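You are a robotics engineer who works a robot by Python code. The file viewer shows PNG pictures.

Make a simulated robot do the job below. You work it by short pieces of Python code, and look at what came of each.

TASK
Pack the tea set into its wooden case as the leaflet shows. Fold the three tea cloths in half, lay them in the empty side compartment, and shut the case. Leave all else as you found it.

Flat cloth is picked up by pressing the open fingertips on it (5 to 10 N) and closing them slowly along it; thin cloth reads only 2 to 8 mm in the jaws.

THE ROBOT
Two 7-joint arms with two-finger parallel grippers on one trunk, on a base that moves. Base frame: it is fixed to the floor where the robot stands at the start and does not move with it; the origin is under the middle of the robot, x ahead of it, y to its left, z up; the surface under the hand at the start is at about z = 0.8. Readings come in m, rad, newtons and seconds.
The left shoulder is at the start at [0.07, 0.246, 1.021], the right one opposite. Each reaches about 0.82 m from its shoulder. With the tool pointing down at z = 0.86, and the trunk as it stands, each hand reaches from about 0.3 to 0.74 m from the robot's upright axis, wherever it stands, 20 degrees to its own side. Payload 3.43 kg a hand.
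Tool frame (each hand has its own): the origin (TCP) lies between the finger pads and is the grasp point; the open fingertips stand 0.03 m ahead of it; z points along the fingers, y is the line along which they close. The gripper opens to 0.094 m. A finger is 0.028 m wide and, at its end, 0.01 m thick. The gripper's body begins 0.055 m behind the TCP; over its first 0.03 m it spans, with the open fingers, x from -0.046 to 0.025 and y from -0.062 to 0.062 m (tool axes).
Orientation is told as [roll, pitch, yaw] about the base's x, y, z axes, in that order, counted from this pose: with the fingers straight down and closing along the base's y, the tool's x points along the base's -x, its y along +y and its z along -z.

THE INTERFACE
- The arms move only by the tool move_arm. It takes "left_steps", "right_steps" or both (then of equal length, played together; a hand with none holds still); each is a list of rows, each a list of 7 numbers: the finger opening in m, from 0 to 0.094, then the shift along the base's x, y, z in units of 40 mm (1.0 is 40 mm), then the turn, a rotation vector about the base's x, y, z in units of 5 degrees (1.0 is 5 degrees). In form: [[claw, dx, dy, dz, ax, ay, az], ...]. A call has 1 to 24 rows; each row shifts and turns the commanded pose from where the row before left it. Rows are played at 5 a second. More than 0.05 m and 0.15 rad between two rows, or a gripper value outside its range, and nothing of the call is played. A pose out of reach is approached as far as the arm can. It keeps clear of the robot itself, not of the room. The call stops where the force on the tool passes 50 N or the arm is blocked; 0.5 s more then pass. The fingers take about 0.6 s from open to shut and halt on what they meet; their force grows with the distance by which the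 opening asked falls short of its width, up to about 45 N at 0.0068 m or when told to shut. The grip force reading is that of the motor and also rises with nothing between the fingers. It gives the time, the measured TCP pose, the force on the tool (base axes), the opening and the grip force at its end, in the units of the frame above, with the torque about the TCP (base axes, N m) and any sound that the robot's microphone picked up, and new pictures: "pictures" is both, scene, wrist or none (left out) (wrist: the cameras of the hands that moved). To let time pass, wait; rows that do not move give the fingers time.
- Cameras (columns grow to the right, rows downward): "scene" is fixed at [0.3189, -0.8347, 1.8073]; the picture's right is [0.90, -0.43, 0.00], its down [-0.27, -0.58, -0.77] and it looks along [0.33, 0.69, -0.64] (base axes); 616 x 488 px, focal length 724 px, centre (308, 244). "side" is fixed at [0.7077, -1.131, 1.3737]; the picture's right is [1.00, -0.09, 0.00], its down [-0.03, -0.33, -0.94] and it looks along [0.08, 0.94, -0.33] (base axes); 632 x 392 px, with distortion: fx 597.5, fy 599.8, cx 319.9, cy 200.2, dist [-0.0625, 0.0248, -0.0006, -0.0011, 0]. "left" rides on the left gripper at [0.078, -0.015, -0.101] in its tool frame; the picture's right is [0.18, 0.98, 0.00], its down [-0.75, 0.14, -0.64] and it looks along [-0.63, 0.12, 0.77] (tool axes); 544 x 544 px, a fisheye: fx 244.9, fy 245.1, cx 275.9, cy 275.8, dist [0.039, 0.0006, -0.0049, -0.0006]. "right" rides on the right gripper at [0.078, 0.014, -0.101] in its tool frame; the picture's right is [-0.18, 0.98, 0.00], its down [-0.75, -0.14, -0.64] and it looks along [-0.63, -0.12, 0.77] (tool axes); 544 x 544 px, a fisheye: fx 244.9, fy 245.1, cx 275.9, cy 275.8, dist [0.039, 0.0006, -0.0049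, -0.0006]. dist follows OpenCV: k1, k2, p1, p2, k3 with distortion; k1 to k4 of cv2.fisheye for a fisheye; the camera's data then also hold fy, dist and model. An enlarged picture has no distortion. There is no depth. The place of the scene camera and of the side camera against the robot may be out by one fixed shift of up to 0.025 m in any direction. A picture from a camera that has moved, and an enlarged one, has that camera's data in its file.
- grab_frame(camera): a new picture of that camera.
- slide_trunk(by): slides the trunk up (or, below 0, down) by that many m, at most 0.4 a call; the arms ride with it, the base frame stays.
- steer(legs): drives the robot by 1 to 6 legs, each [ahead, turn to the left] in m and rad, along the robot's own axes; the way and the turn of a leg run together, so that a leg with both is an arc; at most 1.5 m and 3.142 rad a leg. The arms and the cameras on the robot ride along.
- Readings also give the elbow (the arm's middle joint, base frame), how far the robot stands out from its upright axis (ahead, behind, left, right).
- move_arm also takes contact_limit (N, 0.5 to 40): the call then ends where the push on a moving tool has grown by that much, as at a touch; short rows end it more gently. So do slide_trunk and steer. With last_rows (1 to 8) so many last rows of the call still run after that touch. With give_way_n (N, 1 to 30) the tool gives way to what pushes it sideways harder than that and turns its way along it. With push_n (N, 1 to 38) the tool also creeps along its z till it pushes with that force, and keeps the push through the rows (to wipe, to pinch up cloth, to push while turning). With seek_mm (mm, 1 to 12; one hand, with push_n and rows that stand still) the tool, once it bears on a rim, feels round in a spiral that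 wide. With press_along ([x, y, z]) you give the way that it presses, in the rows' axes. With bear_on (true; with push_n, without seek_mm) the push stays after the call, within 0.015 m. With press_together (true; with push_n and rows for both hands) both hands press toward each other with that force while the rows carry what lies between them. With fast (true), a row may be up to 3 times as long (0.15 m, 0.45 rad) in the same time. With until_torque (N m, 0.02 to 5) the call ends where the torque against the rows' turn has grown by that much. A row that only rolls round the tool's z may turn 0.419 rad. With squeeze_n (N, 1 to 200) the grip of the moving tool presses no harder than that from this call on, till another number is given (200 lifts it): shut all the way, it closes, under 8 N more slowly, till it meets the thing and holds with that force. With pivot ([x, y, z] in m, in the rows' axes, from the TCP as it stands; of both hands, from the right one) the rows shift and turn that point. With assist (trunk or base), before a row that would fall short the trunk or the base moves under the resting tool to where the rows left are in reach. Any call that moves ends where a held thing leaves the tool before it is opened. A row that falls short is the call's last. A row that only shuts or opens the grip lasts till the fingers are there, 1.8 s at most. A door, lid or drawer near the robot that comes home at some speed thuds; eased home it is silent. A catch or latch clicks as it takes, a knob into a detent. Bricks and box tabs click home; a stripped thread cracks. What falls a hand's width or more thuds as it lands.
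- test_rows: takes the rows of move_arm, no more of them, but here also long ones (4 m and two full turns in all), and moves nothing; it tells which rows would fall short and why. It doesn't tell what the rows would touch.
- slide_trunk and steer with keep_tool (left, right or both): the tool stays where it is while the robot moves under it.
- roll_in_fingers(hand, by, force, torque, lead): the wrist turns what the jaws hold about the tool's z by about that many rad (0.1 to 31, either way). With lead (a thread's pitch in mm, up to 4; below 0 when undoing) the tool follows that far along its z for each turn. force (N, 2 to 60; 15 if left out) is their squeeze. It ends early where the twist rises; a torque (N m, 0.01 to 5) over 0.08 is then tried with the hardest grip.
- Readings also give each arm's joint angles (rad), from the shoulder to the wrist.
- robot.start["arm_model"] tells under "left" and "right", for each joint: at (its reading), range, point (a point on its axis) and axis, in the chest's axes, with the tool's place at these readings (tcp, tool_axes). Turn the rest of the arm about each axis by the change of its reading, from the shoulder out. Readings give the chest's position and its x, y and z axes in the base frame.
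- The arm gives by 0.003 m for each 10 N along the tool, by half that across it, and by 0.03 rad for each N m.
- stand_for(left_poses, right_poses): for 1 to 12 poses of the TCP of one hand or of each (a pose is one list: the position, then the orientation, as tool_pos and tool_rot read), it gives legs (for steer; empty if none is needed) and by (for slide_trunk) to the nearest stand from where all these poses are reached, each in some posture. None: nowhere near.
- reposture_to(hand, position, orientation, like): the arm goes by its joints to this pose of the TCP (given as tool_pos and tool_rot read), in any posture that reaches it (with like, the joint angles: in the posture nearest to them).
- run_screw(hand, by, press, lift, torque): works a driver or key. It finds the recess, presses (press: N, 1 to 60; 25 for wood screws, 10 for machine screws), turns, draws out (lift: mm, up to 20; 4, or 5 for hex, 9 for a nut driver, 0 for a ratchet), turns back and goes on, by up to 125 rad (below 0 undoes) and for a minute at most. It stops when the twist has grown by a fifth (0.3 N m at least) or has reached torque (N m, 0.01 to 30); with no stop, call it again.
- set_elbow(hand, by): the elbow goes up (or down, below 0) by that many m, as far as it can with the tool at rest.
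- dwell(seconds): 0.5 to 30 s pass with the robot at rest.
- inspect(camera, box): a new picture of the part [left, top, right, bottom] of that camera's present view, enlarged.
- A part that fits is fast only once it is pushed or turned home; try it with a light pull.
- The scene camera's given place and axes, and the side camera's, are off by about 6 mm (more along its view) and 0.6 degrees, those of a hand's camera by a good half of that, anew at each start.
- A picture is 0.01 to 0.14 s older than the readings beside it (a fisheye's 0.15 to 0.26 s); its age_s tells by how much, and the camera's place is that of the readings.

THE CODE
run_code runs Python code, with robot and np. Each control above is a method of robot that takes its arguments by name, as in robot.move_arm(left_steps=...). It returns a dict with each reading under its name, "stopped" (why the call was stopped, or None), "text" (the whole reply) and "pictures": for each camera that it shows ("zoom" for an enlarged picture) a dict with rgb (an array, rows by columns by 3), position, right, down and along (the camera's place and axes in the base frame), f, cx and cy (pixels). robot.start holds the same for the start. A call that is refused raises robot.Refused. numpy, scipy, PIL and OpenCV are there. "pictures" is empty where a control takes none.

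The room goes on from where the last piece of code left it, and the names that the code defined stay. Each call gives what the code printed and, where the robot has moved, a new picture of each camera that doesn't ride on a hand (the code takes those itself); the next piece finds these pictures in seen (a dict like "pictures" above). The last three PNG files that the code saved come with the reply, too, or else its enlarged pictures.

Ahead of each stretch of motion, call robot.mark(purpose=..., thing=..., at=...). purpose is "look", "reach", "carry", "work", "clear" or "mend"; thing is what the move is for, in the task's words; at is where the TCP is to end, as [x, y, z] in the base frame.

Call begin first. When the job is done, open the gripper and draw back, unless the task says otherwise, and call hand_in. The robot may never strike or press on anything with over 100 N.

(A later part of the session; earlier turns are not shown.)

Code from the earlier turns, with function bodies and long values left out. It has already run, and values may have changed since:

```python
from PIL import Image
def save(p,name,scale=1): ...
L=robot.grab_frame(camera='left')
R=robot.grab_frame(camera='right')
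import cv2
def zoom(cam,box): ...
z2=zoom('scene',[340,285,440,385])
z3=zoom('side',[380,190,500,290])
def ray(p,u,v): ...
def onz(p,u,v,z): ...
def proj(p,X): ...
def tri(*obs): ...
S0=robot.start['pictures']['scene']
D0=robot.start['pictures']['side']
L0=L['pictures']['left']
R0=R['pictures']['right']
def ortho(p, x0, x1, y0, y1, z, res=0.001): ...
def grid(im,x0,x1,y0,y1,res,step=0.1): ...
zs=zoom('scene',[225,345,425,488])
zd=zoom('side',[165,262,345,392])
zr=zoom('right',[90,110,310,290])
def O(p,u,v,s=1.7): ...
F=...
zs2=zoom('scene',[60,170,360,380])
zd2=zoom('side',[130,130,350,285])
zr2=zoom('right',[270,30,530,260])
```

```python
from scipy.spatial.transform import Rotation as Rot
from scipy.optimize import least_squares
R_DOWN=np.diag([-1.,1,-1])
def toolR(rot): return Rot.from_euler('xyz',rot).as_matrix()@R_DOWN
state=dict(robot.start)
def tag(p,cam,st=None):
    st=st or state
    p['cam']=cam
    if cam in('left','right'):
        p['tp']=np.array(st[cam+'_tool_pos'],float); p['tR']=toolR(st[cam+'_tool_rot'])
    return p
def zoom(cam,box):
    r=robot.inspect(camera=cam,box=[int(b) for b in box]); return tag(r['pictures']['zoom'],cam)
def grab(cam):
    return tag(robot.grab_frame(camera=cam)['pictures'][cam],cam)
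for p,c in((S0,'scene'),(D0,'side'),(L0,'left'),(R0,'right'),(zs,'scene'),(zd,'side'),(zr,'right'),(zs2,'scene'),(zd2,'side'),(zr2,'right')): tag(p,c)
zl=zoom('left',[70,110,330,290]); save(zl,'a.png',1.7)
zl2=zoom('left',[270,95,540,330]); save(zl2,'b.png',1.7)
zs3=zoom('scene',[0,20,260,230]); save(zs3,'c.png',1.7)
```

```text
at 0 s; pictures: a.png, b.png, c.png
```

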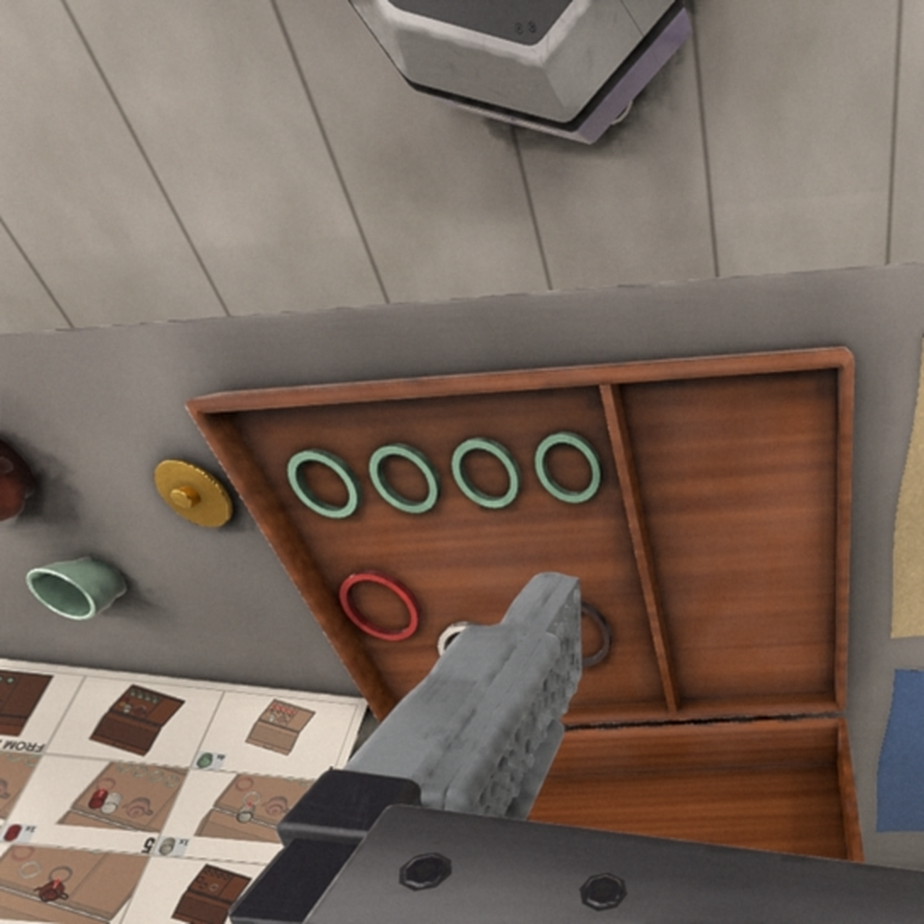

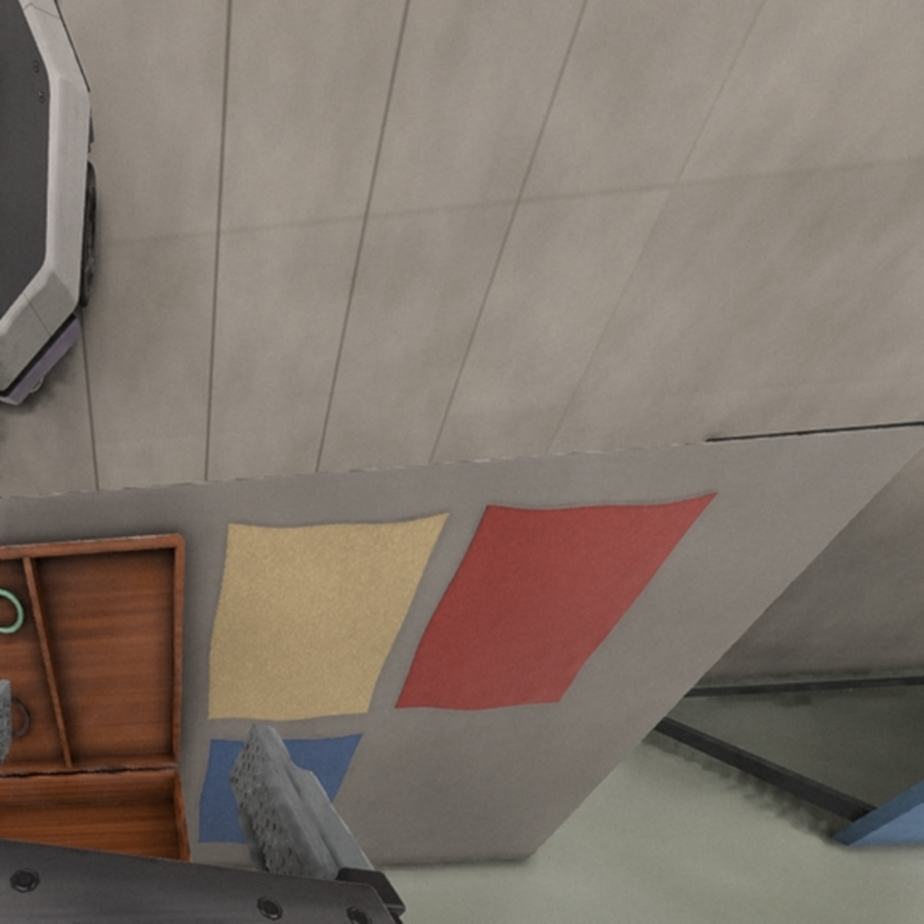

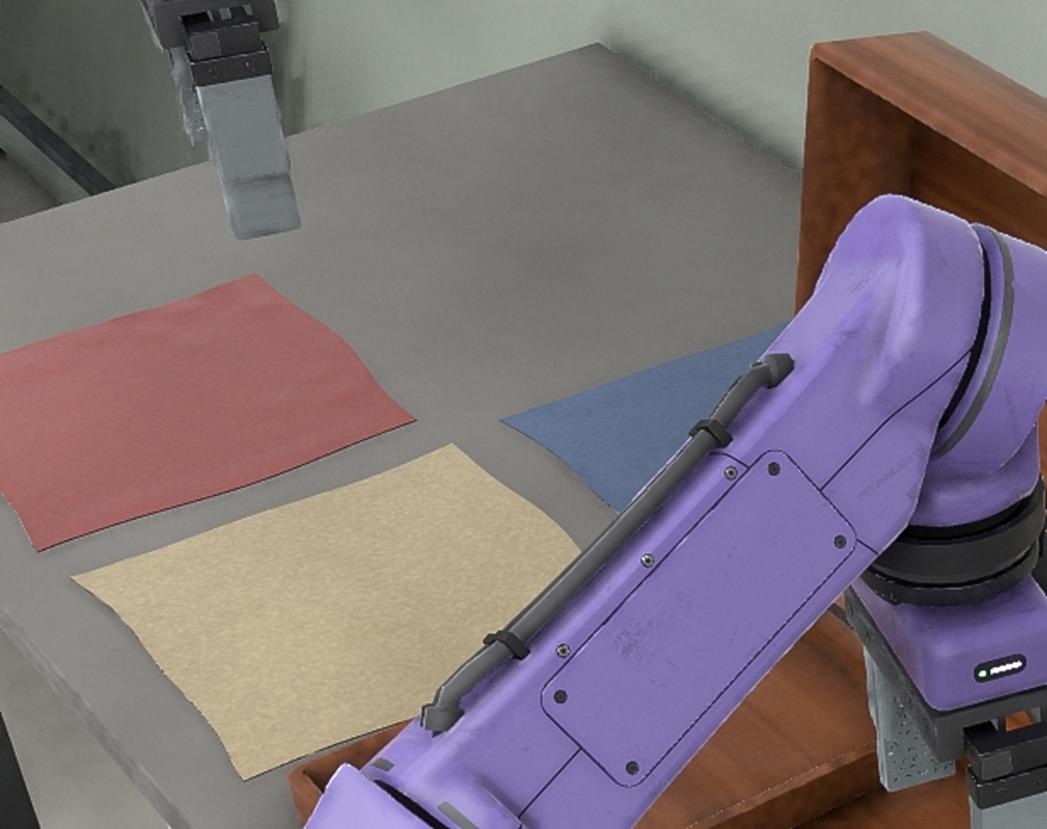

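```python
OBS={}
def add(name,*o): OBS.setdefault(name,[]).extend(o)
for k,v in F.items(): add(k,*v)
add('gold',O(zl,181,497)); add('cup1',O(zl,61,595))
add('g1',O(zs2,333,376),O(zd2,303,383),O(zr2,459,418),O(zl,567,467))
add('g2',O(zs2,396,440),O(zd2,319,426),O(zr2,340,481),O(zl,484,473))
add('g3',O(zs2,462,508),O(zd2,336,472),O(zr2,236,537),O(zl,402,479))
add('g4',O(zs2,533,580),O(zd2,355,522),O(zr2,144,586),O(zl,321,484))
add('dark',O(zs2,587,303),O(zd2,569,378),O(zr2,372,679))
add('white',O(zs2,714,387),O(zd2,639,439),O(zr2,247,747))
add('red',O(zs2,707,492),O(zr2,164,724),O(zl,378,607))
add('yNR',O(zl2,229,523),O(zs3,245,780)); add('yNL',O(zl2,450,514),O(zs3,71,577),O(zd2,123,179)); add('yFL',O(zl2,368,712),O(zs3,452,443),O(zd2,458,153))
add('rNR',O(zl2,487,505),O(zs3,37,551),O(zd2,114,165)); add('rNL',O(zl2,718,492),O(zd2,102,87)); add('rFL',O(zl2,561,701),O(zs3,256,274),O(zd2,398,67)); add('rFR',O(zl2,395,707),O(zs3,416,421),O(zd2,442,140))
add('bNR',O(zl2,211,740),O(zr2,803,577)); add('bNL',O(zl2,363,734),O(zs3,499,420),O(zd2,503,146))
add('tFL',O(zl2,530,857),O(zs3,599,43))
add('leafBL',O(zs2,955,503),O(zd2,818,561),O(zr2,116,841),O(zl,367,699))
CAMS=['scene','side','left','right']
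CAM_T={'left':np.array([0.078,-0.015,-0.101]),'right':np.array([0.078,0.014,-0.101])}
CORR={c:np.zeros(6) for c in CAMS}
def cor(p,C=None):
    C=C or CORR; c=C[p['cam']]; q=dict(p)
    if p['cam'] in('left','right'):
        dR=Rot.from_rotvec(p['tR']@c[3:]).as_matrix(); dt=p['tR']@c[:3]
    else:
        dR=Rot.from_rotvec(c[3:]).as_matrix(); dt=c[:3]
    q['position']=np.array(p['position'])+dt
    for k in('right','down','along'): q[k]=dR@np.array(p[k])
    return q
GROUPS=[['g1','g2','g3','g4','dark','white','red'],['yNR','yNL','yFL','rNR','rNL','rFL','rFR','bNR','bNL']]
KNOWN={}  # name:(xyz,sigma)
def BA(verbose=True):
    global CORR,PTS
    names=[n for n in OBS if len(OBS[n])>=2 or n in KNOWN]
    X0=[KNOWN[n][0] if n in KNOWN else tri(*[(cor(p),u,v) for p,u,v in OBS[n]])[0] for n in names]
    x0=np.concatenate([CORR[c] for c in CAMS]+[np.zeros(3)]+X0)
    def res(x,det=False):
        C={c:x[6*i:6*i+6] for i,c in enumerate(CAMS)}; sh=x[24:27]; P=dict(zip(names,x[27:].reshape(-1,3)))
        r=[];cache={};D={}
        for n in names:
            for p,u,v in OBS[n]:
                if id(p) not in cache: cache[id(p)]=cor(p,C)
                q=cache[id(p)]
                e=(proj(q,P[n])[0]-[u,v]); dist=np.linalg.norm(P[n]-q['position'])
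                em=e/p['f']*dist
                sig=np.hypot(0.0004,0.8*dist/p['f'])
                r+=list(em/sig); D.setdefault(n,[]).append((p['cam'],round(float(np.linalg.norm(em))*1000,1)))
            if n in KNOWN: r+=list((P[n]-KNOWN[n][0])/KNOWN[n][1])
        for c in CAMS:
            if c in('scene','side'): r+=list((C[c][:3]-sh)/0.005)+list(C[c][3:]/0.007)
            else: r+=list(C[c][:3]/0.0025)+list(C[c][3:]/0.004)
        r+=list(sh/0.012)
        for g in GROUPS:
            zz=np.array([P[n][2] for n in g if n in P]); r+=list((zz-zz.mean())/0.0005)
        return (C,P,D) if det else np.array(r)
    s=least_squares(res,x0,loss='soft_l1',f_scale=2.0,x_scale=0.01)
    CORR,PTS,D=res(s.x,True)
    if verbose:
        for c in CAMS: print(c,CORR[c][:3]*1000,np.degrees(CORR[c][3:]))
        for n in names: print(n,PTS[n],D[n])
    return s
# fingertips seen by fixed cameras
for h,pp,uv in(('right',zs2,(691,362)),('left',zs3,(268,234))):
    tp=np.array(state[h+'_tool_pos']); KNOWN['tip'+h]=(tp+toolR(state[h+'_tool_rot'])@np.array([0,-0.056,0.03]),np.array([0.001,0.003,0.002])); add('tip'+h,O(pp,*uv))
add('tipright',O(zd2,355,74))
s=BA()
```

```text
scene [ -1.7691   2.3264 -19.891 ] [-0.7934  0.0941  0.2034]
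side [  0.3387   0.7907 -19.1866] [-0.1281 -0.3282  0.0205]
left [-0.2648  0.5138 -1.7373] [-0.1743  0.16   -0.0972]
right [-4.2697  0.3314 -2.7657] [-0.1233 -0.2552  0.0215]
gold [ 0.5833 -0.054   0.8216] [('scene', 0.4), ('side', 0.5), ('right', 0.6), ('left', 1.3)]
pot [ 0.5901 -0.2164  0.8545] [('scene', 0.2), ('side', 0.2), ('right', 0.3)]
cup1 [ 0.6836 -0.1783  0.8405] [('scene', 0.1), ('side', 0.4), ('right', 0.3), ('left', 2.4)]
jug [ 0.6822 -0.3459  0.8642] [('scene', 0.1), ('side', 0.1), ('right', 0.2)]
spout [ 0.5723 -0.1622  0.8506] [('scene', 1.0), ('side', 1.0), ('right', 0.9)]
cup2 [ 0.7132 -0.4292  0.8406] [('side', 0.1), ('right', 0.4)]
g1 [0.4998 0.2612 0.8219] [('scene', 0.4), ('side', 0.5), ('right', 0.4), ('left', 1.0)]
g2 [0.5166 0.1951 0.8219] [('scene', 0.3), ('side', 0.4), ('right', 0.3), ('left', 0.6)]
g3 [0.5333 0.1292 0.8219] [('scene', 0.5), ('side', 0.3), ('right', 0.2), ('left', 0.2)]
g4 [0.55   0.0634 0.8219] [('scene', 0.7), ('side', 0.5), ('right', 0.8), ('left', 0.3)]
dark [0.6525 0.2594 0.822 ] [('scene', 0.7), ('side', 0.2), ('right', 1.1)]
white [0.6929 0.1614 0.8221] [('scene', 0.5), ('side', 0.7), ('right', 0.4)]
red [0.6566 0.0835 0.8221] [('scene', 0.7), ('right', 0.8), ('left', 0.5)]
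yNR [0.3607 0.5181 0.8002] [('left', 1.2), ('scene', 0.4)]
yNL [0.3033 0.7626 0.8001] [('left', 3.1), ('scene', 0.4), ('side', 1.1)]
yFL [0.5495 0.8181 0.8   ] [('left', 0.6), ('scene', 0.1), ('side', 0.6)]
rNR [0.289  0.7995 0.8002] [('left', 2.9), ('scene', 1.0), ('side', 0.3)]
rNL [0.2319 1.0426 0.8001] [('left', 0.6), ('side', 0.3)]
rFL [0.4776 1.0998 0.8   ] [('left', 4.0), ('scene', 0.8), ('side', 0.6)]
rFR [0.5344 0.8549 0.8001] [('left', 1.4), ('scene', 0.1), ('side', 0.2)]
bNR [0.6443 0.5901 0.8001] [('left', 0.8), ('right', 0.5)]
bNL [0.5843 0.833  0.8002] [('left', 2.8), ('scene', 0.3), ('side', 0.3)]
tFL [0.8072 1.3881 0.7922] [('left', 0.3), ('scene', 0.0)]
leafBL [0.7829 0.0356 0.8055] [('scene', 0.5), ('side', 0.4), ('right', 2.5), ('left', 0.6)]
tipright [ 0.5843 -0.1025  1.0959] [('scene', 0.8), ('side', 0.3)]
tipleft [0.4249 0.3581 1.1959] [('scene', 0.1)]
at 0 s; pictures: none, as the robot has not moved
```

```python
def T(*o): return tri(*[(cor(p),u,v) for p,u,v in o])
def Z(o,z): return onz(cor(o[0]),o[1],o[2],z)
zs4=zoom('scene',[180,10,480,250]); save(zs4,'a.png',1.7)
zd4=zoom('side',[240,55,460,220]); save(zd4,'b.png',1.7)
zd5=zoom('side',[300,190,632,392]); save(zd5,'c.png',1.7)
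def wid(p,u1,u2,v,X):
    q=cor(p); o,d1=ray(q,*O(p,u1,v)[1:]); o,d2=ray(q,*O(p,u2,v)[1:]); return np.linalg.norm(d1-d2)*np.linalg.norm(np.array(X)-o)
print('cup rim',wid(zd,484,620,176,PTS['cup1']),'foot',wid(zd,503,609,275,PTS['cup1']-[0,0,.04]))
print('jug rim',wid(zd,442,638,376,PTS['jug']),'foot',wid(zd,461,631,560,PTS['jug']-[0,0,.06]))
print('pot rim',wid(zd,194,350,203,PTS['pot']),'body',wid(zd,159,393,265,PTS['pot']-[0,0,.02]),'foot',wid(zd,198,366,345,PTS['pot']-[0,0,.05]))
print('gold',wid(zd,232,370,108,PTS['gold']),'knob',wid(zd,279,319,85,PTS['gold']))
print('g2',wid(zs2,349,444,440,PTS['g2']),wid(zs2,359,433,440,PTS['g2']))
print('dark',wid(zs2,527,648,303,PTS['dark']),wid(zs2,539,636,303,PTS['dark']))
print('white',wid(zs2,657,771,387,PTS['white']),wid(zs2,668,760,387,PTS['white']))
print('red',wid(zs2,645,770,492,PTS['red']),wid(zs2,657,758,492,PTS['red']))
print('caddy',Z(O(z3|{'cam':'side'},400,436,1.5),0.8))
```

```text
cup rim 0.04773519161800096 foot 0.03768179807727004
jug rim 0.058052178858573875 foot 0.05143235058341405
pot rim 0.051571684148676196 body 0.07782273201728424 foot 0.056452384872653014
gold 0.052963800860363355 knob 0.015365844225143251
g2 0.05169614531380067 0.04026814763219253
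dark 0.07076356041185684 0.0567333496534537
white 0.06451172375529317 0.05206664354177682
red 0.06749742015171677 0.054543588847131896
caddy [1.0451 0.0104 0.8   ]
at 0 s; pictures: a.png, b.png, c.png
```

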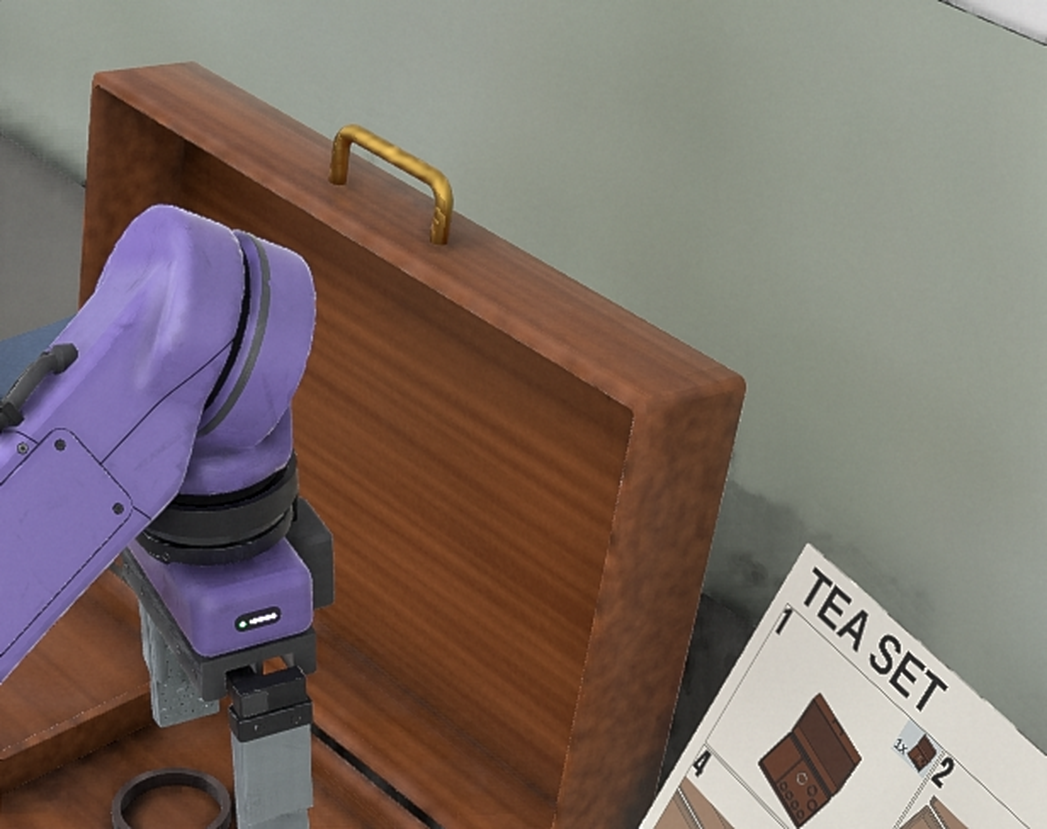

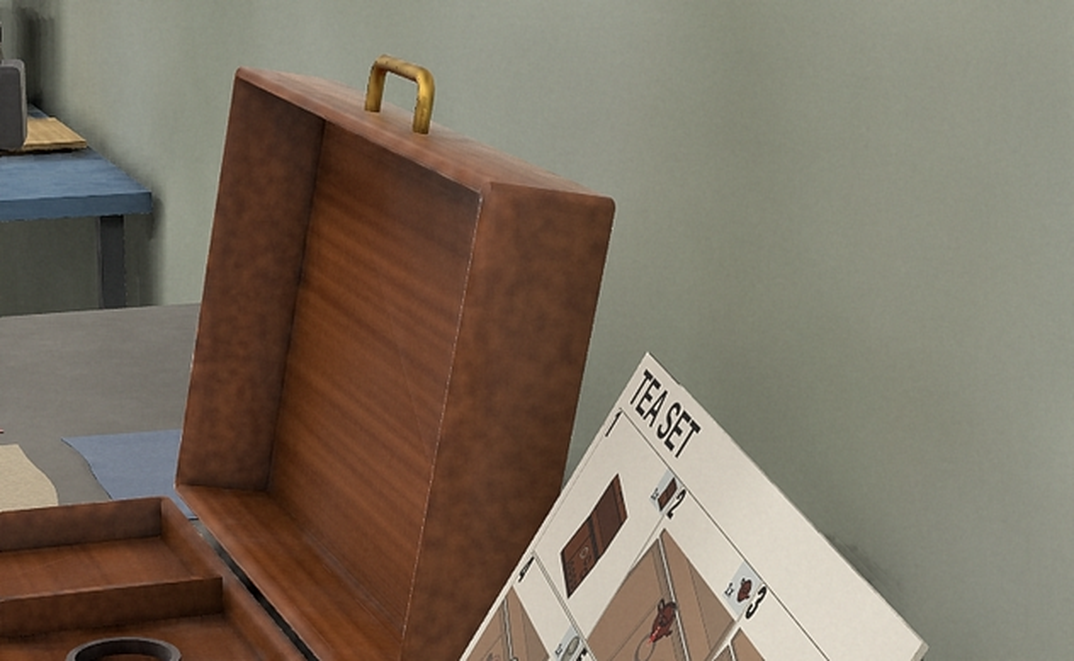

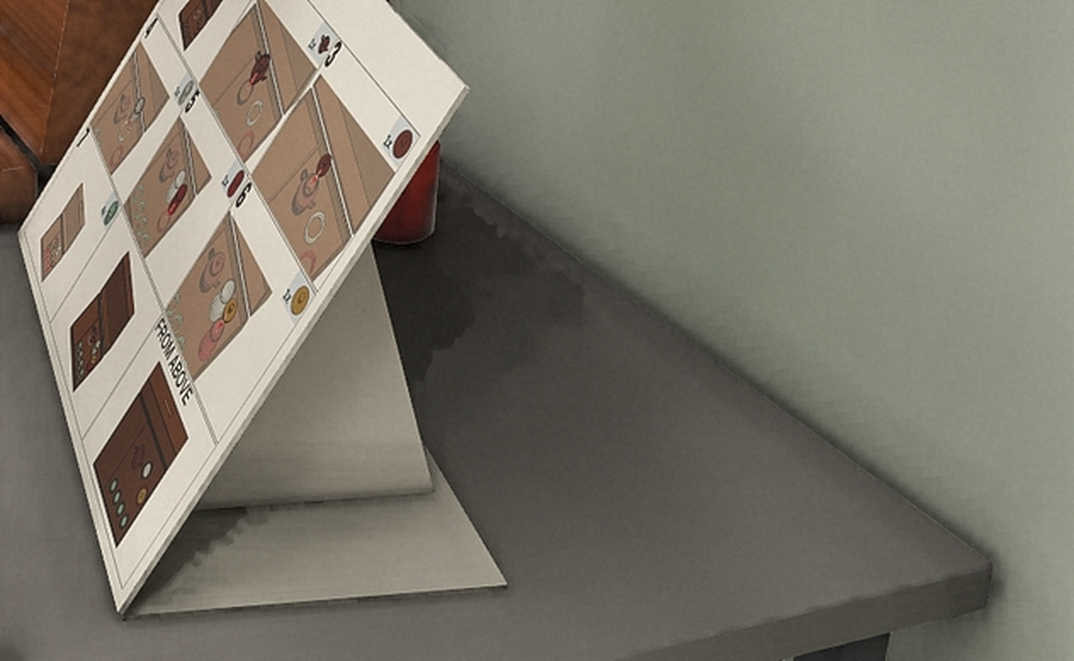

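```python
add('lidTL',O(zs4,95,74),O(zd4,237,69)); add('lidTR',O(zs4,641,398),O(zd4,490,184)); add('lidTRb',O(zs4,745,379),O(zd4,615,199))
add('hL',O(zs4,338,180),O(zd4,372,109)); add('hR',O(zs4,438,240),O(zd4,421,131))
add('hLt',O(zs4,346,131),O(zd4,383,62)); add('hRt',O(zs4,444,181),O(zd4,427,76))
add('leafTL',O(zs4,807,544),O(zd4,647,353))
z2['cam']='scene'; z3['cam']='side'
zsL=zoom('scene',[440,290,616,488]); save(zsL,'a.png',1.7)
for n in ['lidTL','lidTR','lidTRb','hL','hR','hLt','hRt','leafTL']: print(n,T(*OBS[n]))
print('leafTR',T((S0,586,322),O(zd5,466,88)))
print('leafBR',T((S0,470,473),O(zd5,120,612)))
print('foot',Z(O(zd5,507,585),0.8),Z(O(zd5,432,491),0.8),Z(O(zd5,185,510),0.8))
print('table FR',Z(O(zd5,992,563),0.8),Z(O(zd5,442,160),0.8),'NR',Z(O(zr,16,549),0.8),'NL',Z(O(zd2,42,45),0.8),'FL',Z(O(zs3,599,43),0.8))
print('edge',Z(O(zr,590,158),0.8),Z(O(zl,718,275),0.8),Z(O(zl2,706,440),0.8))
print('case NR top',T(O(zs2,485,685),O(zd2,233,556),O(zr2,42,530),O(zl,187,403)))
print('case NL top',T(O(zs3,290,772),O(zd2,155,253),O(zl,853,349)))
print('case FR top',T(O(zs2,955,415),O(zd2,843,476)))
print('case FL top',T(O(zd2,617,209),O(zl,848,712),O(zr2,754,657)))
print('div N',T(O(zd2,191,343),O(zl,606,385),O(zr2,619,196)),'div F',T(O(zd2,674,294),O(zl,673,711),O(zr2,486,735)))
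print('lid hinge L',T(O(zd2,626,196),O(zr2,758,661),O(zl,846,717)),'R',T(O(zd2,853,468),O(zs2,965,403)))
print('caddy width', wid(zd5,372,436,225,[1.045,0.035,0.8]), 'right edge', Z(O(zd5,436,228),0.8))
```

```text
lidTL (array([0.7348, 0.5534, 1.1432]), [0.0014, 0.0014])
lidTR (array([0.8563, 0.089 , 1.1428]), [0.0014, 0.0014])
lidTRb (array([0.9228, 0.0993, 1.1321]), [0.0006, 0.0006])
hL (array([0.815 , 0.3689, 1.1412]), [0.001, 0.001])
hR (array([0.8377, 0.2837, 1.1401]), [0.0006, 0.0006])
hLt (array([0.8214, 0.3699, 1.1695]), [0.0003, 0.0003])
hRt (array([0.8417, 0.2861, 1.1722]), [0.0013, 0.0013])
leafTL (array([0.9324, 0.0429, 1.0636]), [0.001, 0.001])
leafTR (array([ 0.9538, -0.3767,  1.063 ]), [0.0016, 0.0016])
leafBR (array([ 0.8039, -0.3859,  0.8063]), [0.0004, 0.0004])
foot [ 0.9949 -0.3716  0.8   ] [ 0.9808 -0.288   0.8   ] [ 0.8481 -0.2953  0.8   ]
table FR [ 1.2415 -0.3731  0.8   ] [1.1095 0.1497 0.8   ] NR [ 0.5862 -0.5309  0.8   ] NL [0.1471 1.2026 0.8   ] FL [0.8034 1.3707 0.8   ]
edge [ 0.483  -0.1234  0.8   ] [0.358  0.3642 0.8   ] [0.2007 0.9805 0.8   ]
case NR top (array([ 0.5022, -0.0079,  0.8369]), [0.001, 0.0016, 0.0021, 0.0014])
case NL top (array([0.3812, 0.4646, 0.8371]), [0.0013, 0.0007, 0.0019])
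case FR top (array([0.7977, 0.0668, 0.8384]), [0.0003, 0.0003])
case FL top (array([0.6815, 0.5439, 0.838 ]), [0.0042, 0.0007, 0.0047])
div N (array([0.433 , 0.295 , 0.8364]), [0.0007, 0.0004, 0.0003]) div F (array([0.7149, 0.3656, 0.836 ]), [0.0008, 0.0002, 0.0008])
lid hinge L (array([0.6849, 0.542 , 0.8451]), [0.0009, 0.0024, 0.0019]) R (array([0.8037, 0.0682, 0.8428]), [0.0013, 0.0013])
caddy width 0.04351202290385028 right edge [1.0722 0.0322 0.8   ]
at 0 s; pictures: a.png
```

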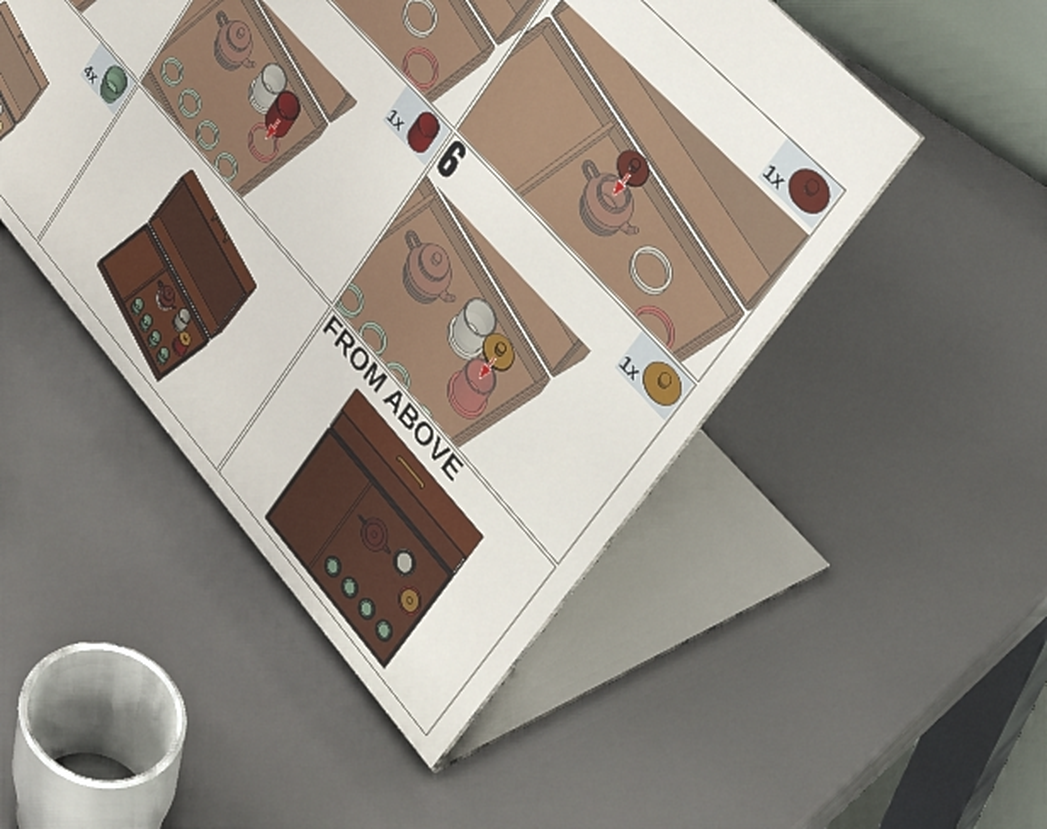

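```python
za=zoom('side',[0,0,260,392]); save(za,'a.png',1.7)
zb=zoom('scene',[0,180,260,488]); save(zb,'b.png',1.7)
zc=zoom('right',[120,0,400,120]); save(zc,'c.png',1.7)
TH=np.radians(14.24); U=np.array([np.cos(TH),np.sin(TH),0]); W=np.array([-np.sin(TH),np.cos(TH),0]); EZ=np.array([0,0,1.])
def uw(X): X=np.array(X); return np.array([X[:2]@U[:2],X[:2]@W[:2]]+list(X[2:]))
def xyz(u,w,z): return u*U+w*W+z*EZ
for pose in ([1.046,0.035,0.86,0,0,0],[1.046,0.035,0.86,0,-0.4,0],[1.046,0.035,1.15,0,0,0]):
    print(robot.stand_for(right_poses=[pose])['text'])
```

```text
legs: [[0.0, 0.166], [0.4562, 0.0], [0.0, 0.096]]
by: 0.1
legs: [[0.0, 0.38], [0.4039, 0.0], [0.0, -0.119]]
by: 0.1
legs: [[0.0, 0.321], [0.4743, 0.0], [0.0, -0.059]]
by: 0.2
at 0 s; pictures: scene, side, a.png, b.png, c.png
```

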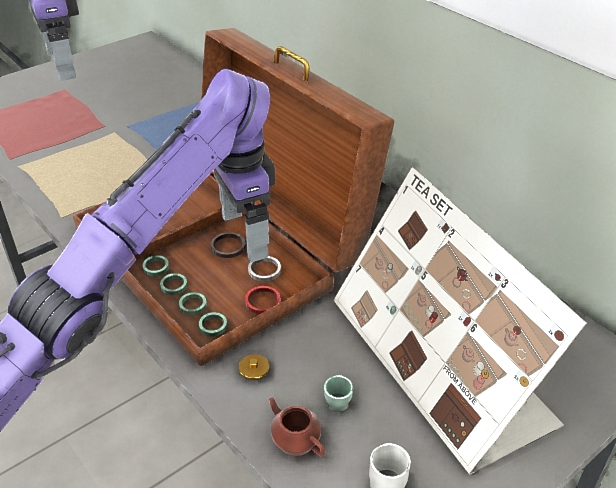

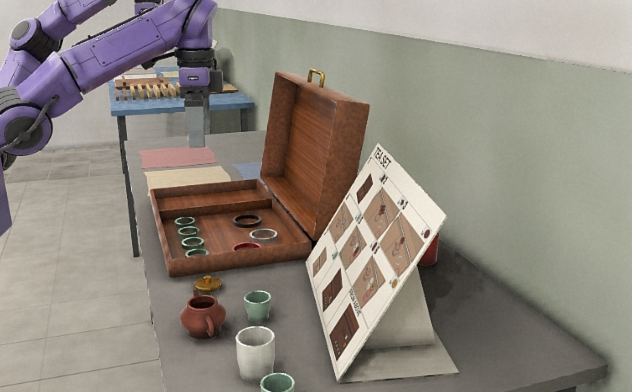

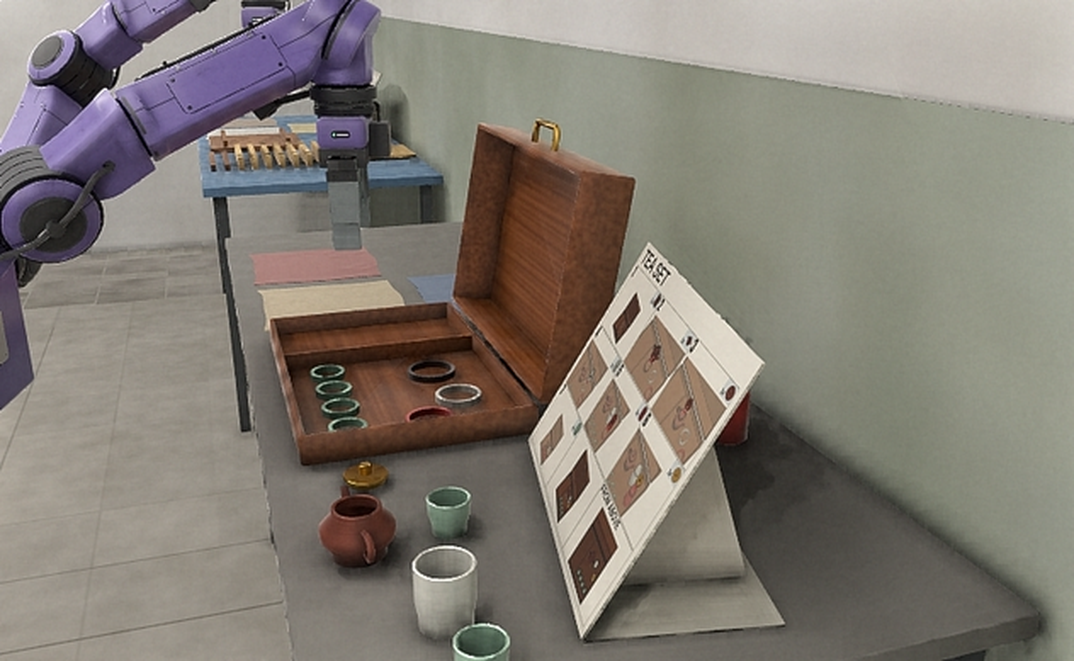

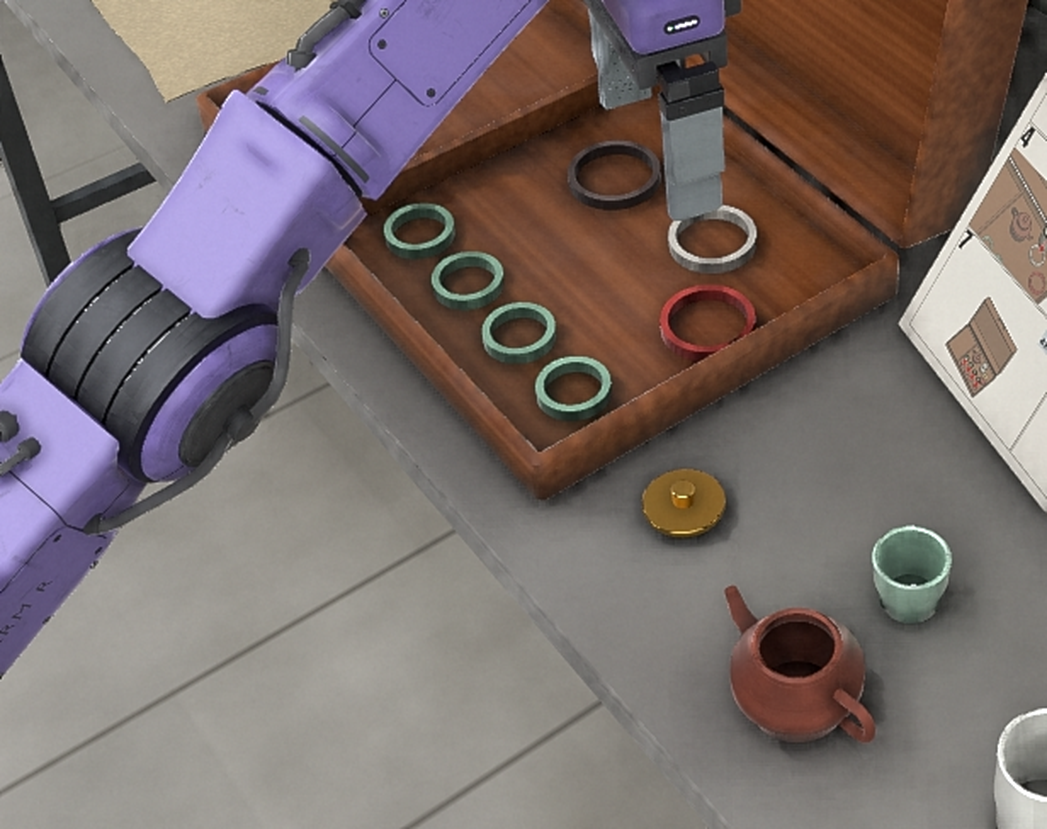

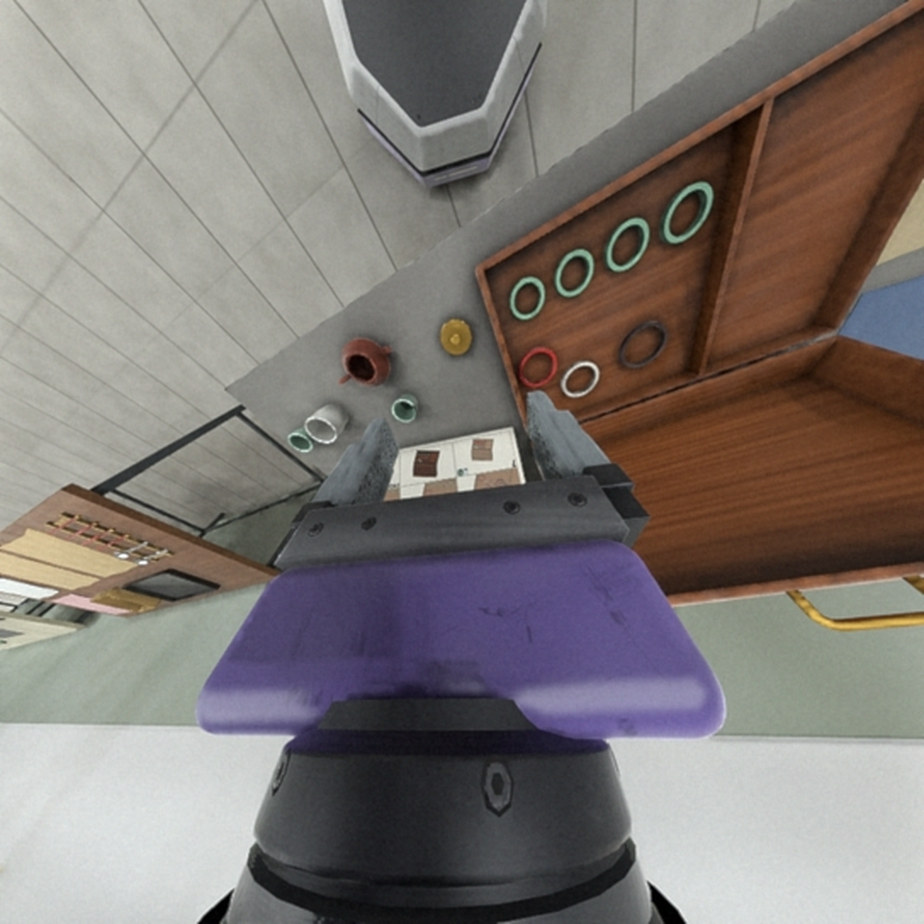

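```python
zw=zoom('right',[0,280,110,400]); save(zw,'a.png',1.7)
zbl=zoom('side',[100,55,260,135]); save(zbl,'b.png',1.7)
zg=zoom('scene',[350,130,440,230]); save(zg,'c.png',1.7)
print('next table corner',uw(Z(O(zc,68,485),0.8)),uw(Z(O(zc,68,485),0.75)),uw(Z(O(zc,275,570),0.8)))
print('caddy',uw([1.046,0.035,0.8]))
for n in ['leafTL']: print(n,uw(T(*OBS[n])[0]))
print(uw([0.9538,-0.3767,1.063]),uw([0.8039,-0.3859,0.8]),uw(PTS['leafBL']),uw([0.9949,-0.3716,0.8]),uw([0.9808,-0.288,0.8]))
for n in PTS: print(n,uw(PTS[n]))
```

```text
next table corner [ 0.4193 -1.3599  0.8   ] [ 0.4113 -1.4996  0.75  ] [ 1.0357 -1.3374  0.8   ]
caddy [ 1.0225 -0.2234  0.8   ]
leafTL [ 0.9143 -0.1877  1.0636]
[ 0.8318 -0.5997  1.063 ] [ 0.6843 -0.5718  0.8   ] [ 0.7676 -0.1581  0.8055] [ 0.8729 -0.6049  0.8   ] [ 0.8798 -0.5204  0.8   ]
gold [ 0.5521 -0.1958  0.8216]
pot [ 0.5188 -0.3549  0.8545]
cup1 [ 0.6187 -0.3409  0.8405]
jug [ 0.5762 -0.5031  0.8642]
spout [ 0.5148 -0.298   0.8506]
cup2 [ 0.5857 -0.5914  0.8406]
g1 [0.5487 0.1302 0.8219]
g2 [0.5487 0.062  0.8219]
g3 [ 0.5487 -0.0059  0.8219]
g4 [ 0.5487 -0.0738  0.8219]
dark [0.6962 0.0909 0.822 ]
white [ 0.7113 -0.0139  0.8221]
red [ 0.657  -0.0806  0.8221]
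yNR [0.4771 0.4134 0.8002]
yNL [0.4816 0.6646 0.8001]
yFL [0.7338 0.6578 0.8   ]
rNR [0.4767 0.7039 0.8002]
rNL [0.4813 0.9536 0.8001]
rFL [0.7334 0.9485 0.8   ]
rFR [0.7283 0.6972 0.8001]
bNR [0.7697 0.4135 0.8001]
bNL [0.7712 0.6637 0.8002]
tFL [1.1239 1.1468 0.7922]
leafBL [ 0.7676 -0.1581  0.8055]
tipright [ 0.5411 -0.243   1.0959]
tipleft [0.4999 0.2426 1.1959]
at 0 s; pictures: a.png, b.png, c.png
```

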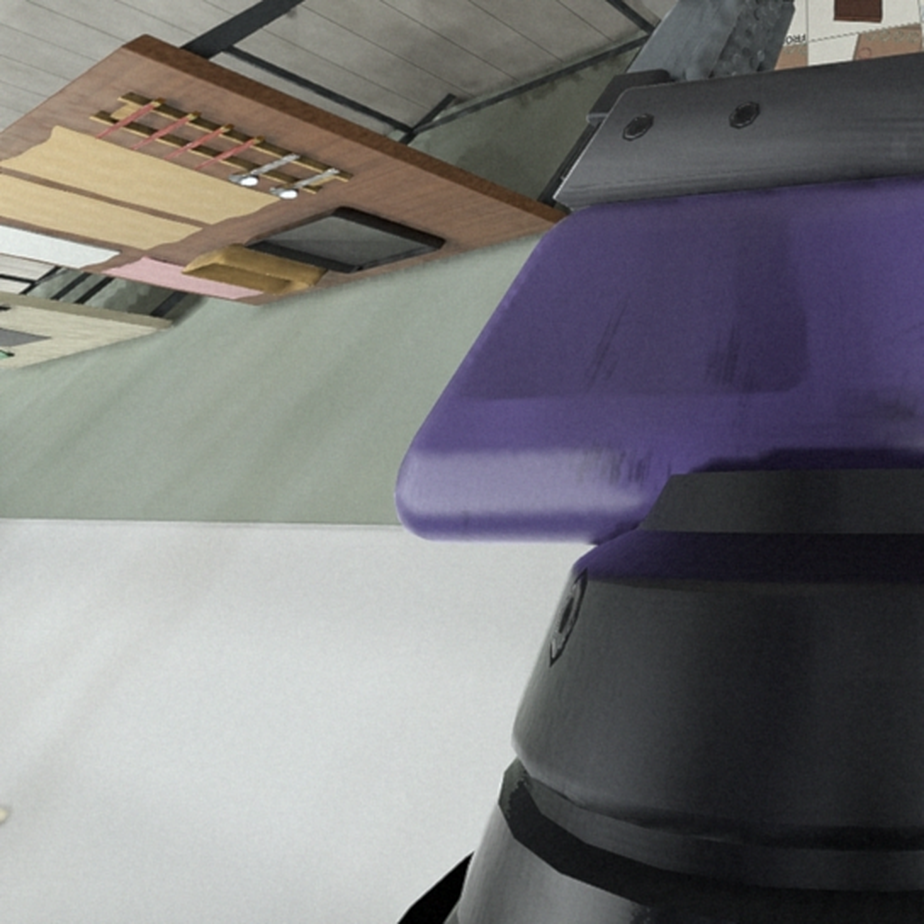

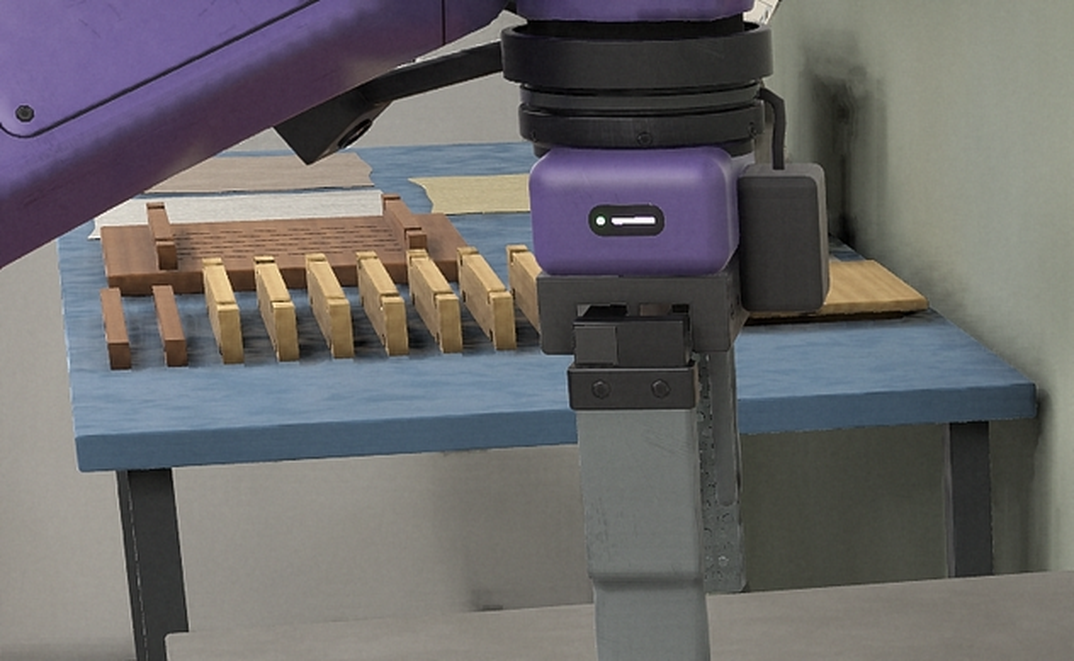

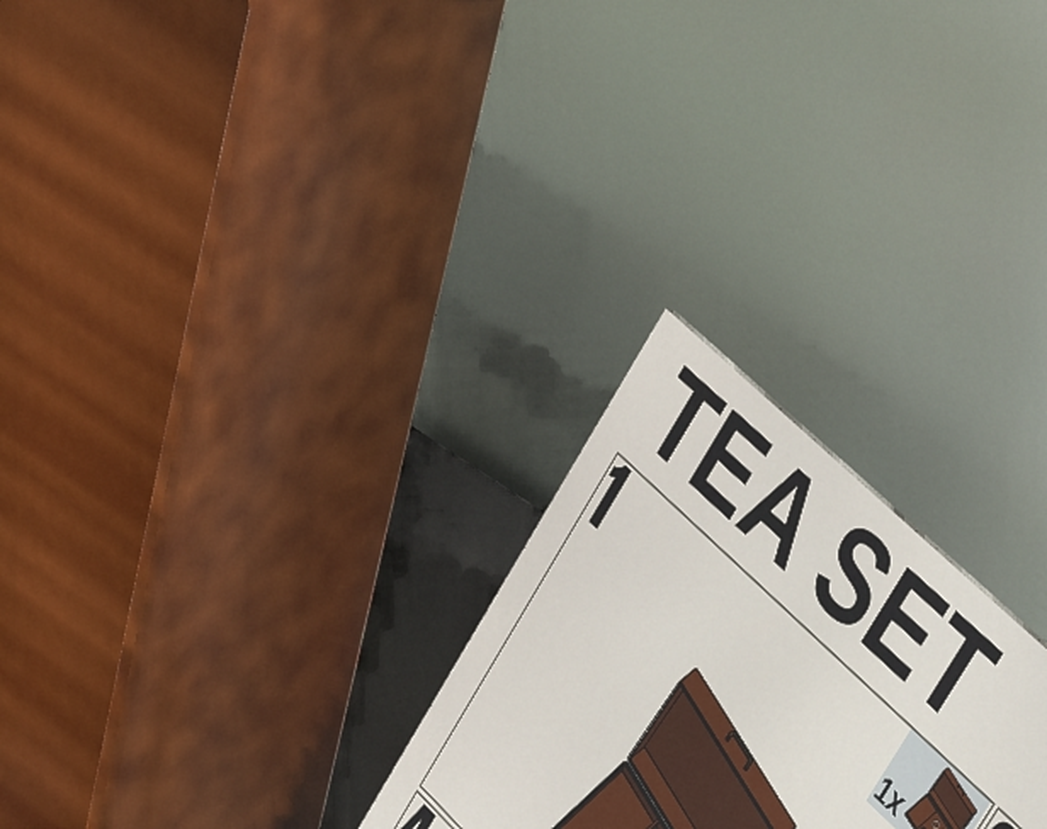

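```python
TL=np.array([0.9324,0.0429,1.0636]);TR=np.array([0.9538,-0.3767,1.063]);BR=np.array([0.8039,-0.3859,0.8063]);BL=np.array([0.7829,0.0356,0.8055])
def leaf(p,a0,a1,b0,b1,res=0.00012):
    ex=(TR-TL+BR-BL)/2; ey=(BL-TL+BR-TR)/2
    a=np.arange(a0,a1,res/np.linalg.norm(ex)); b=np.arange(b0,b1,res/np.linalg.norm(ey)); A,B=np.meshgrid(a,b)
    P=TL+A.reshape(-1,1)*ex+B.reshape(-1,1)*ey
    uv=proj(cor(p),P).astype(np.float32).reshape(A.shape+(2,))
    return cv2.remap(p['rgb'],uv[...,0],uv[...,1],cv2.INTER_CUBIC)
zt=zoom('scene',[420,378,500,452])
im=leaf(zt,0.70,0.93,0.72,0.99,0.0001); im=(255*(im/255.)**0.6).astype(np.uint8); Image.fromarray(im).save('a.png')
AM=robot.start['arm_model']
def fk(h,q,allp=False):
    m=AM[h]; Rm=np.eye(3); t=np.zeros(3); pts=[]; axs=[]
    for i in range(7):
        p=np.array(m['point'][i]); a=np.array(m['axis'][i]); a=a/np.linalg.norm(a)
        pts.append(Rm@p+t); axs.append(Rm@a)
        Ri=Rot.from_rotvec(a*(q[i]-m['at'][i])).as_matrix()
        t=Rm@(p-Ri@p)+t; Rm=Rm@Ri
    tcp=Rm@np.array(m['tcp'])+t; Rt=Rm@np.array(m['tool_axes']).T
    return (tcp,Rt,np.array(pts),np.array(axs)) if allp else (tcp,Rt)
for h in('left','right'):
    tcp,Rt,pts,axs=fk(h,AM[h]['at'],True)
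    print(h,np.linalg.norm(pts[3]-pts[1]),np.linalg.norm(pts[5]-pts[3]),np.linalg.norm(tcp-pts[5]))
    for q4 in (0.035,0.2,0.5,1.0):
        q=np.array(AM[h]['at']);q[3]=q4; pts=fk(h,q,True)[2]; print('  ',q4,np.linalg.norm(pts[5]-pts[1]))
def hgt(p,u,v,X,s=1.7):
    o,d=ray(cor(p),*O(p,u,v,s)[1:]); t=((np.array(X)-o)[:2]@d[:2])/(d[:2]@d[:2]); return (o+t*d)
print('pot widest',hgt(zd,159,268,PTS['pot']),hgt(zd,393,262,PTS['pot']),'foot top',hgt(zd,198,345,PTS['pot']))
print('caddy top',hgt(z3,463,262,[1.046,0.035,0],1.5))
```

```text
left 0.2910413372701548 0.3358013251909528 0.19000065789359788
   0.035 0.6249587633190249
   0.2 0.6268356036002809
   0.5 0.6193900774696344
   1.0 0.5764631157031295
right 0.2910483980371649 0.3358228997552133 0.19000034210495517
   0.035 0.6249827450055829
   0.2 0.6268645287812071
   0.5 0.6194274973398324
   1.0 0.5765128328028554
pot widest [ 0.5522 -0.2229  0.8354] [ 0.6291 -0.213   0.8285] foot top [ 0.5627 -0.2208  0.8039]
caddy top [1.0692 0.0278 0.8616]
at 0 s; pictures: a.png
```

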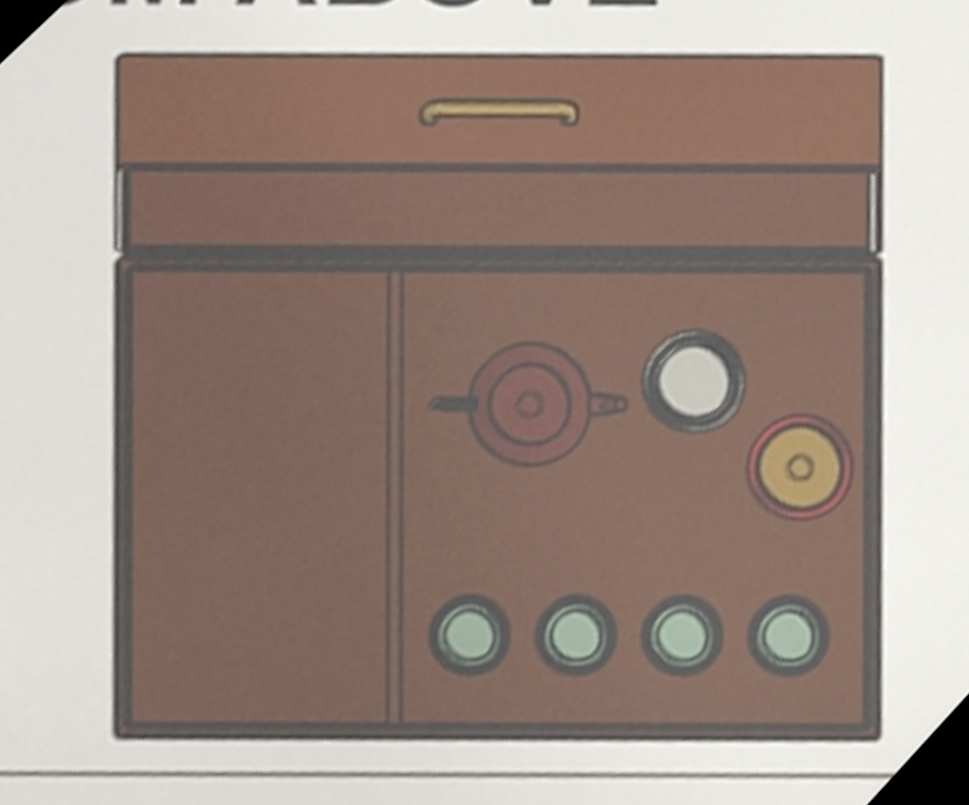

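```python
def upd(r,show=True,hands=('right',)):
    global state
    for k,v in r.items():
        if k not in('pictures','text'): state[k]=v
    if show:
        s='t=%.1f stopped=%s'%(r['t'],r['stopped'])
        for h in hands:
            s+='\n %s uw=%s rot=%s F=%s T=%s gap=%.4f gf=%.1f\n   q=%s elbow=%s'%(h,uw(r[h+'_tool_pos']),np.degrees(r[h+'_tool_rot']).round(1),r[h+'_wrist_force'],r[h+'_torque'],r[h+'_finger_gap'],r[h+'_gripper_force'],r[h+'_joint angles'],uw(r[h+'_elbow']))
        known=set(robot.start.keys())
        extra=[l for l in r['text'].split('\n') if l.split(':')[0] not in known]
        s+='\n base %s chest %s'%(r['robot x, y, heading'],uw(r['chest position']))
        if extra: s+='\n '+' | '.join(extra)
        print(s)
    return r
robot.mark(purpose='reach',thing='teapot',at=[0.59,-0.216,0.846])
r=upd(robot.slide_trunk(by=0.11))
r=upd(robot.steer(legs=[[0.17,TH-0.004]]),hands=('left','right'))
print(r['stands out'])
```

```text
t=1.9 stopped=None
 right uw=[ 0.5567 -0.1884  1.2371] rot=[ 0.  -0.1  0. ] F=[0.0, -0.2, 0.0] T=[0.03, 0.0, -0.01] gap=0.0939 gf=0.0
   q=[2.194, -0.267, 0.553, 0.209, 0.726, -2.587, 1.459] elbow=[ 0.2604 -0.226   1.272 ]
 base [0.0015, 0.0026, 0.004] chest [0.0005 0.0002 1.1316]
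t=3.9 stopped=None
 left uw=[0.5988 0.3912 1.3352] rot=[-0.1  0.  14. ] F=[0.2, 0.0, 0.8] T=[0.0, 0.03, 0.0] gap=0.0939 gf=0.0
   q=[2.951, 0.716, 0.56, 1.145, 1.026, 2.859, 1.958] elbow=[0.3102 0.401  1.351 ]
 right uw=[ 0.7561 -0.071   1.2369] rot=[ 0.  -0.1 13.8] F=[0.2, 0.0, -0.3] T=[-0.01, 0.01, 0.01] gap=0.0939 gf=0.1
   q=[2.187, -0.272, 0.552, 0.192, 0.742, -2.608, 1.475] elbow=[ 0.4769 -0.1778  1.269 ]
 base [0.1702, 0.0207, 0.253] chest [ 0.1712 -0.0212  1.131 ]
[0.64, 0.27, 0.5, 0.31]
at 4 s; pictures: scene, side
```

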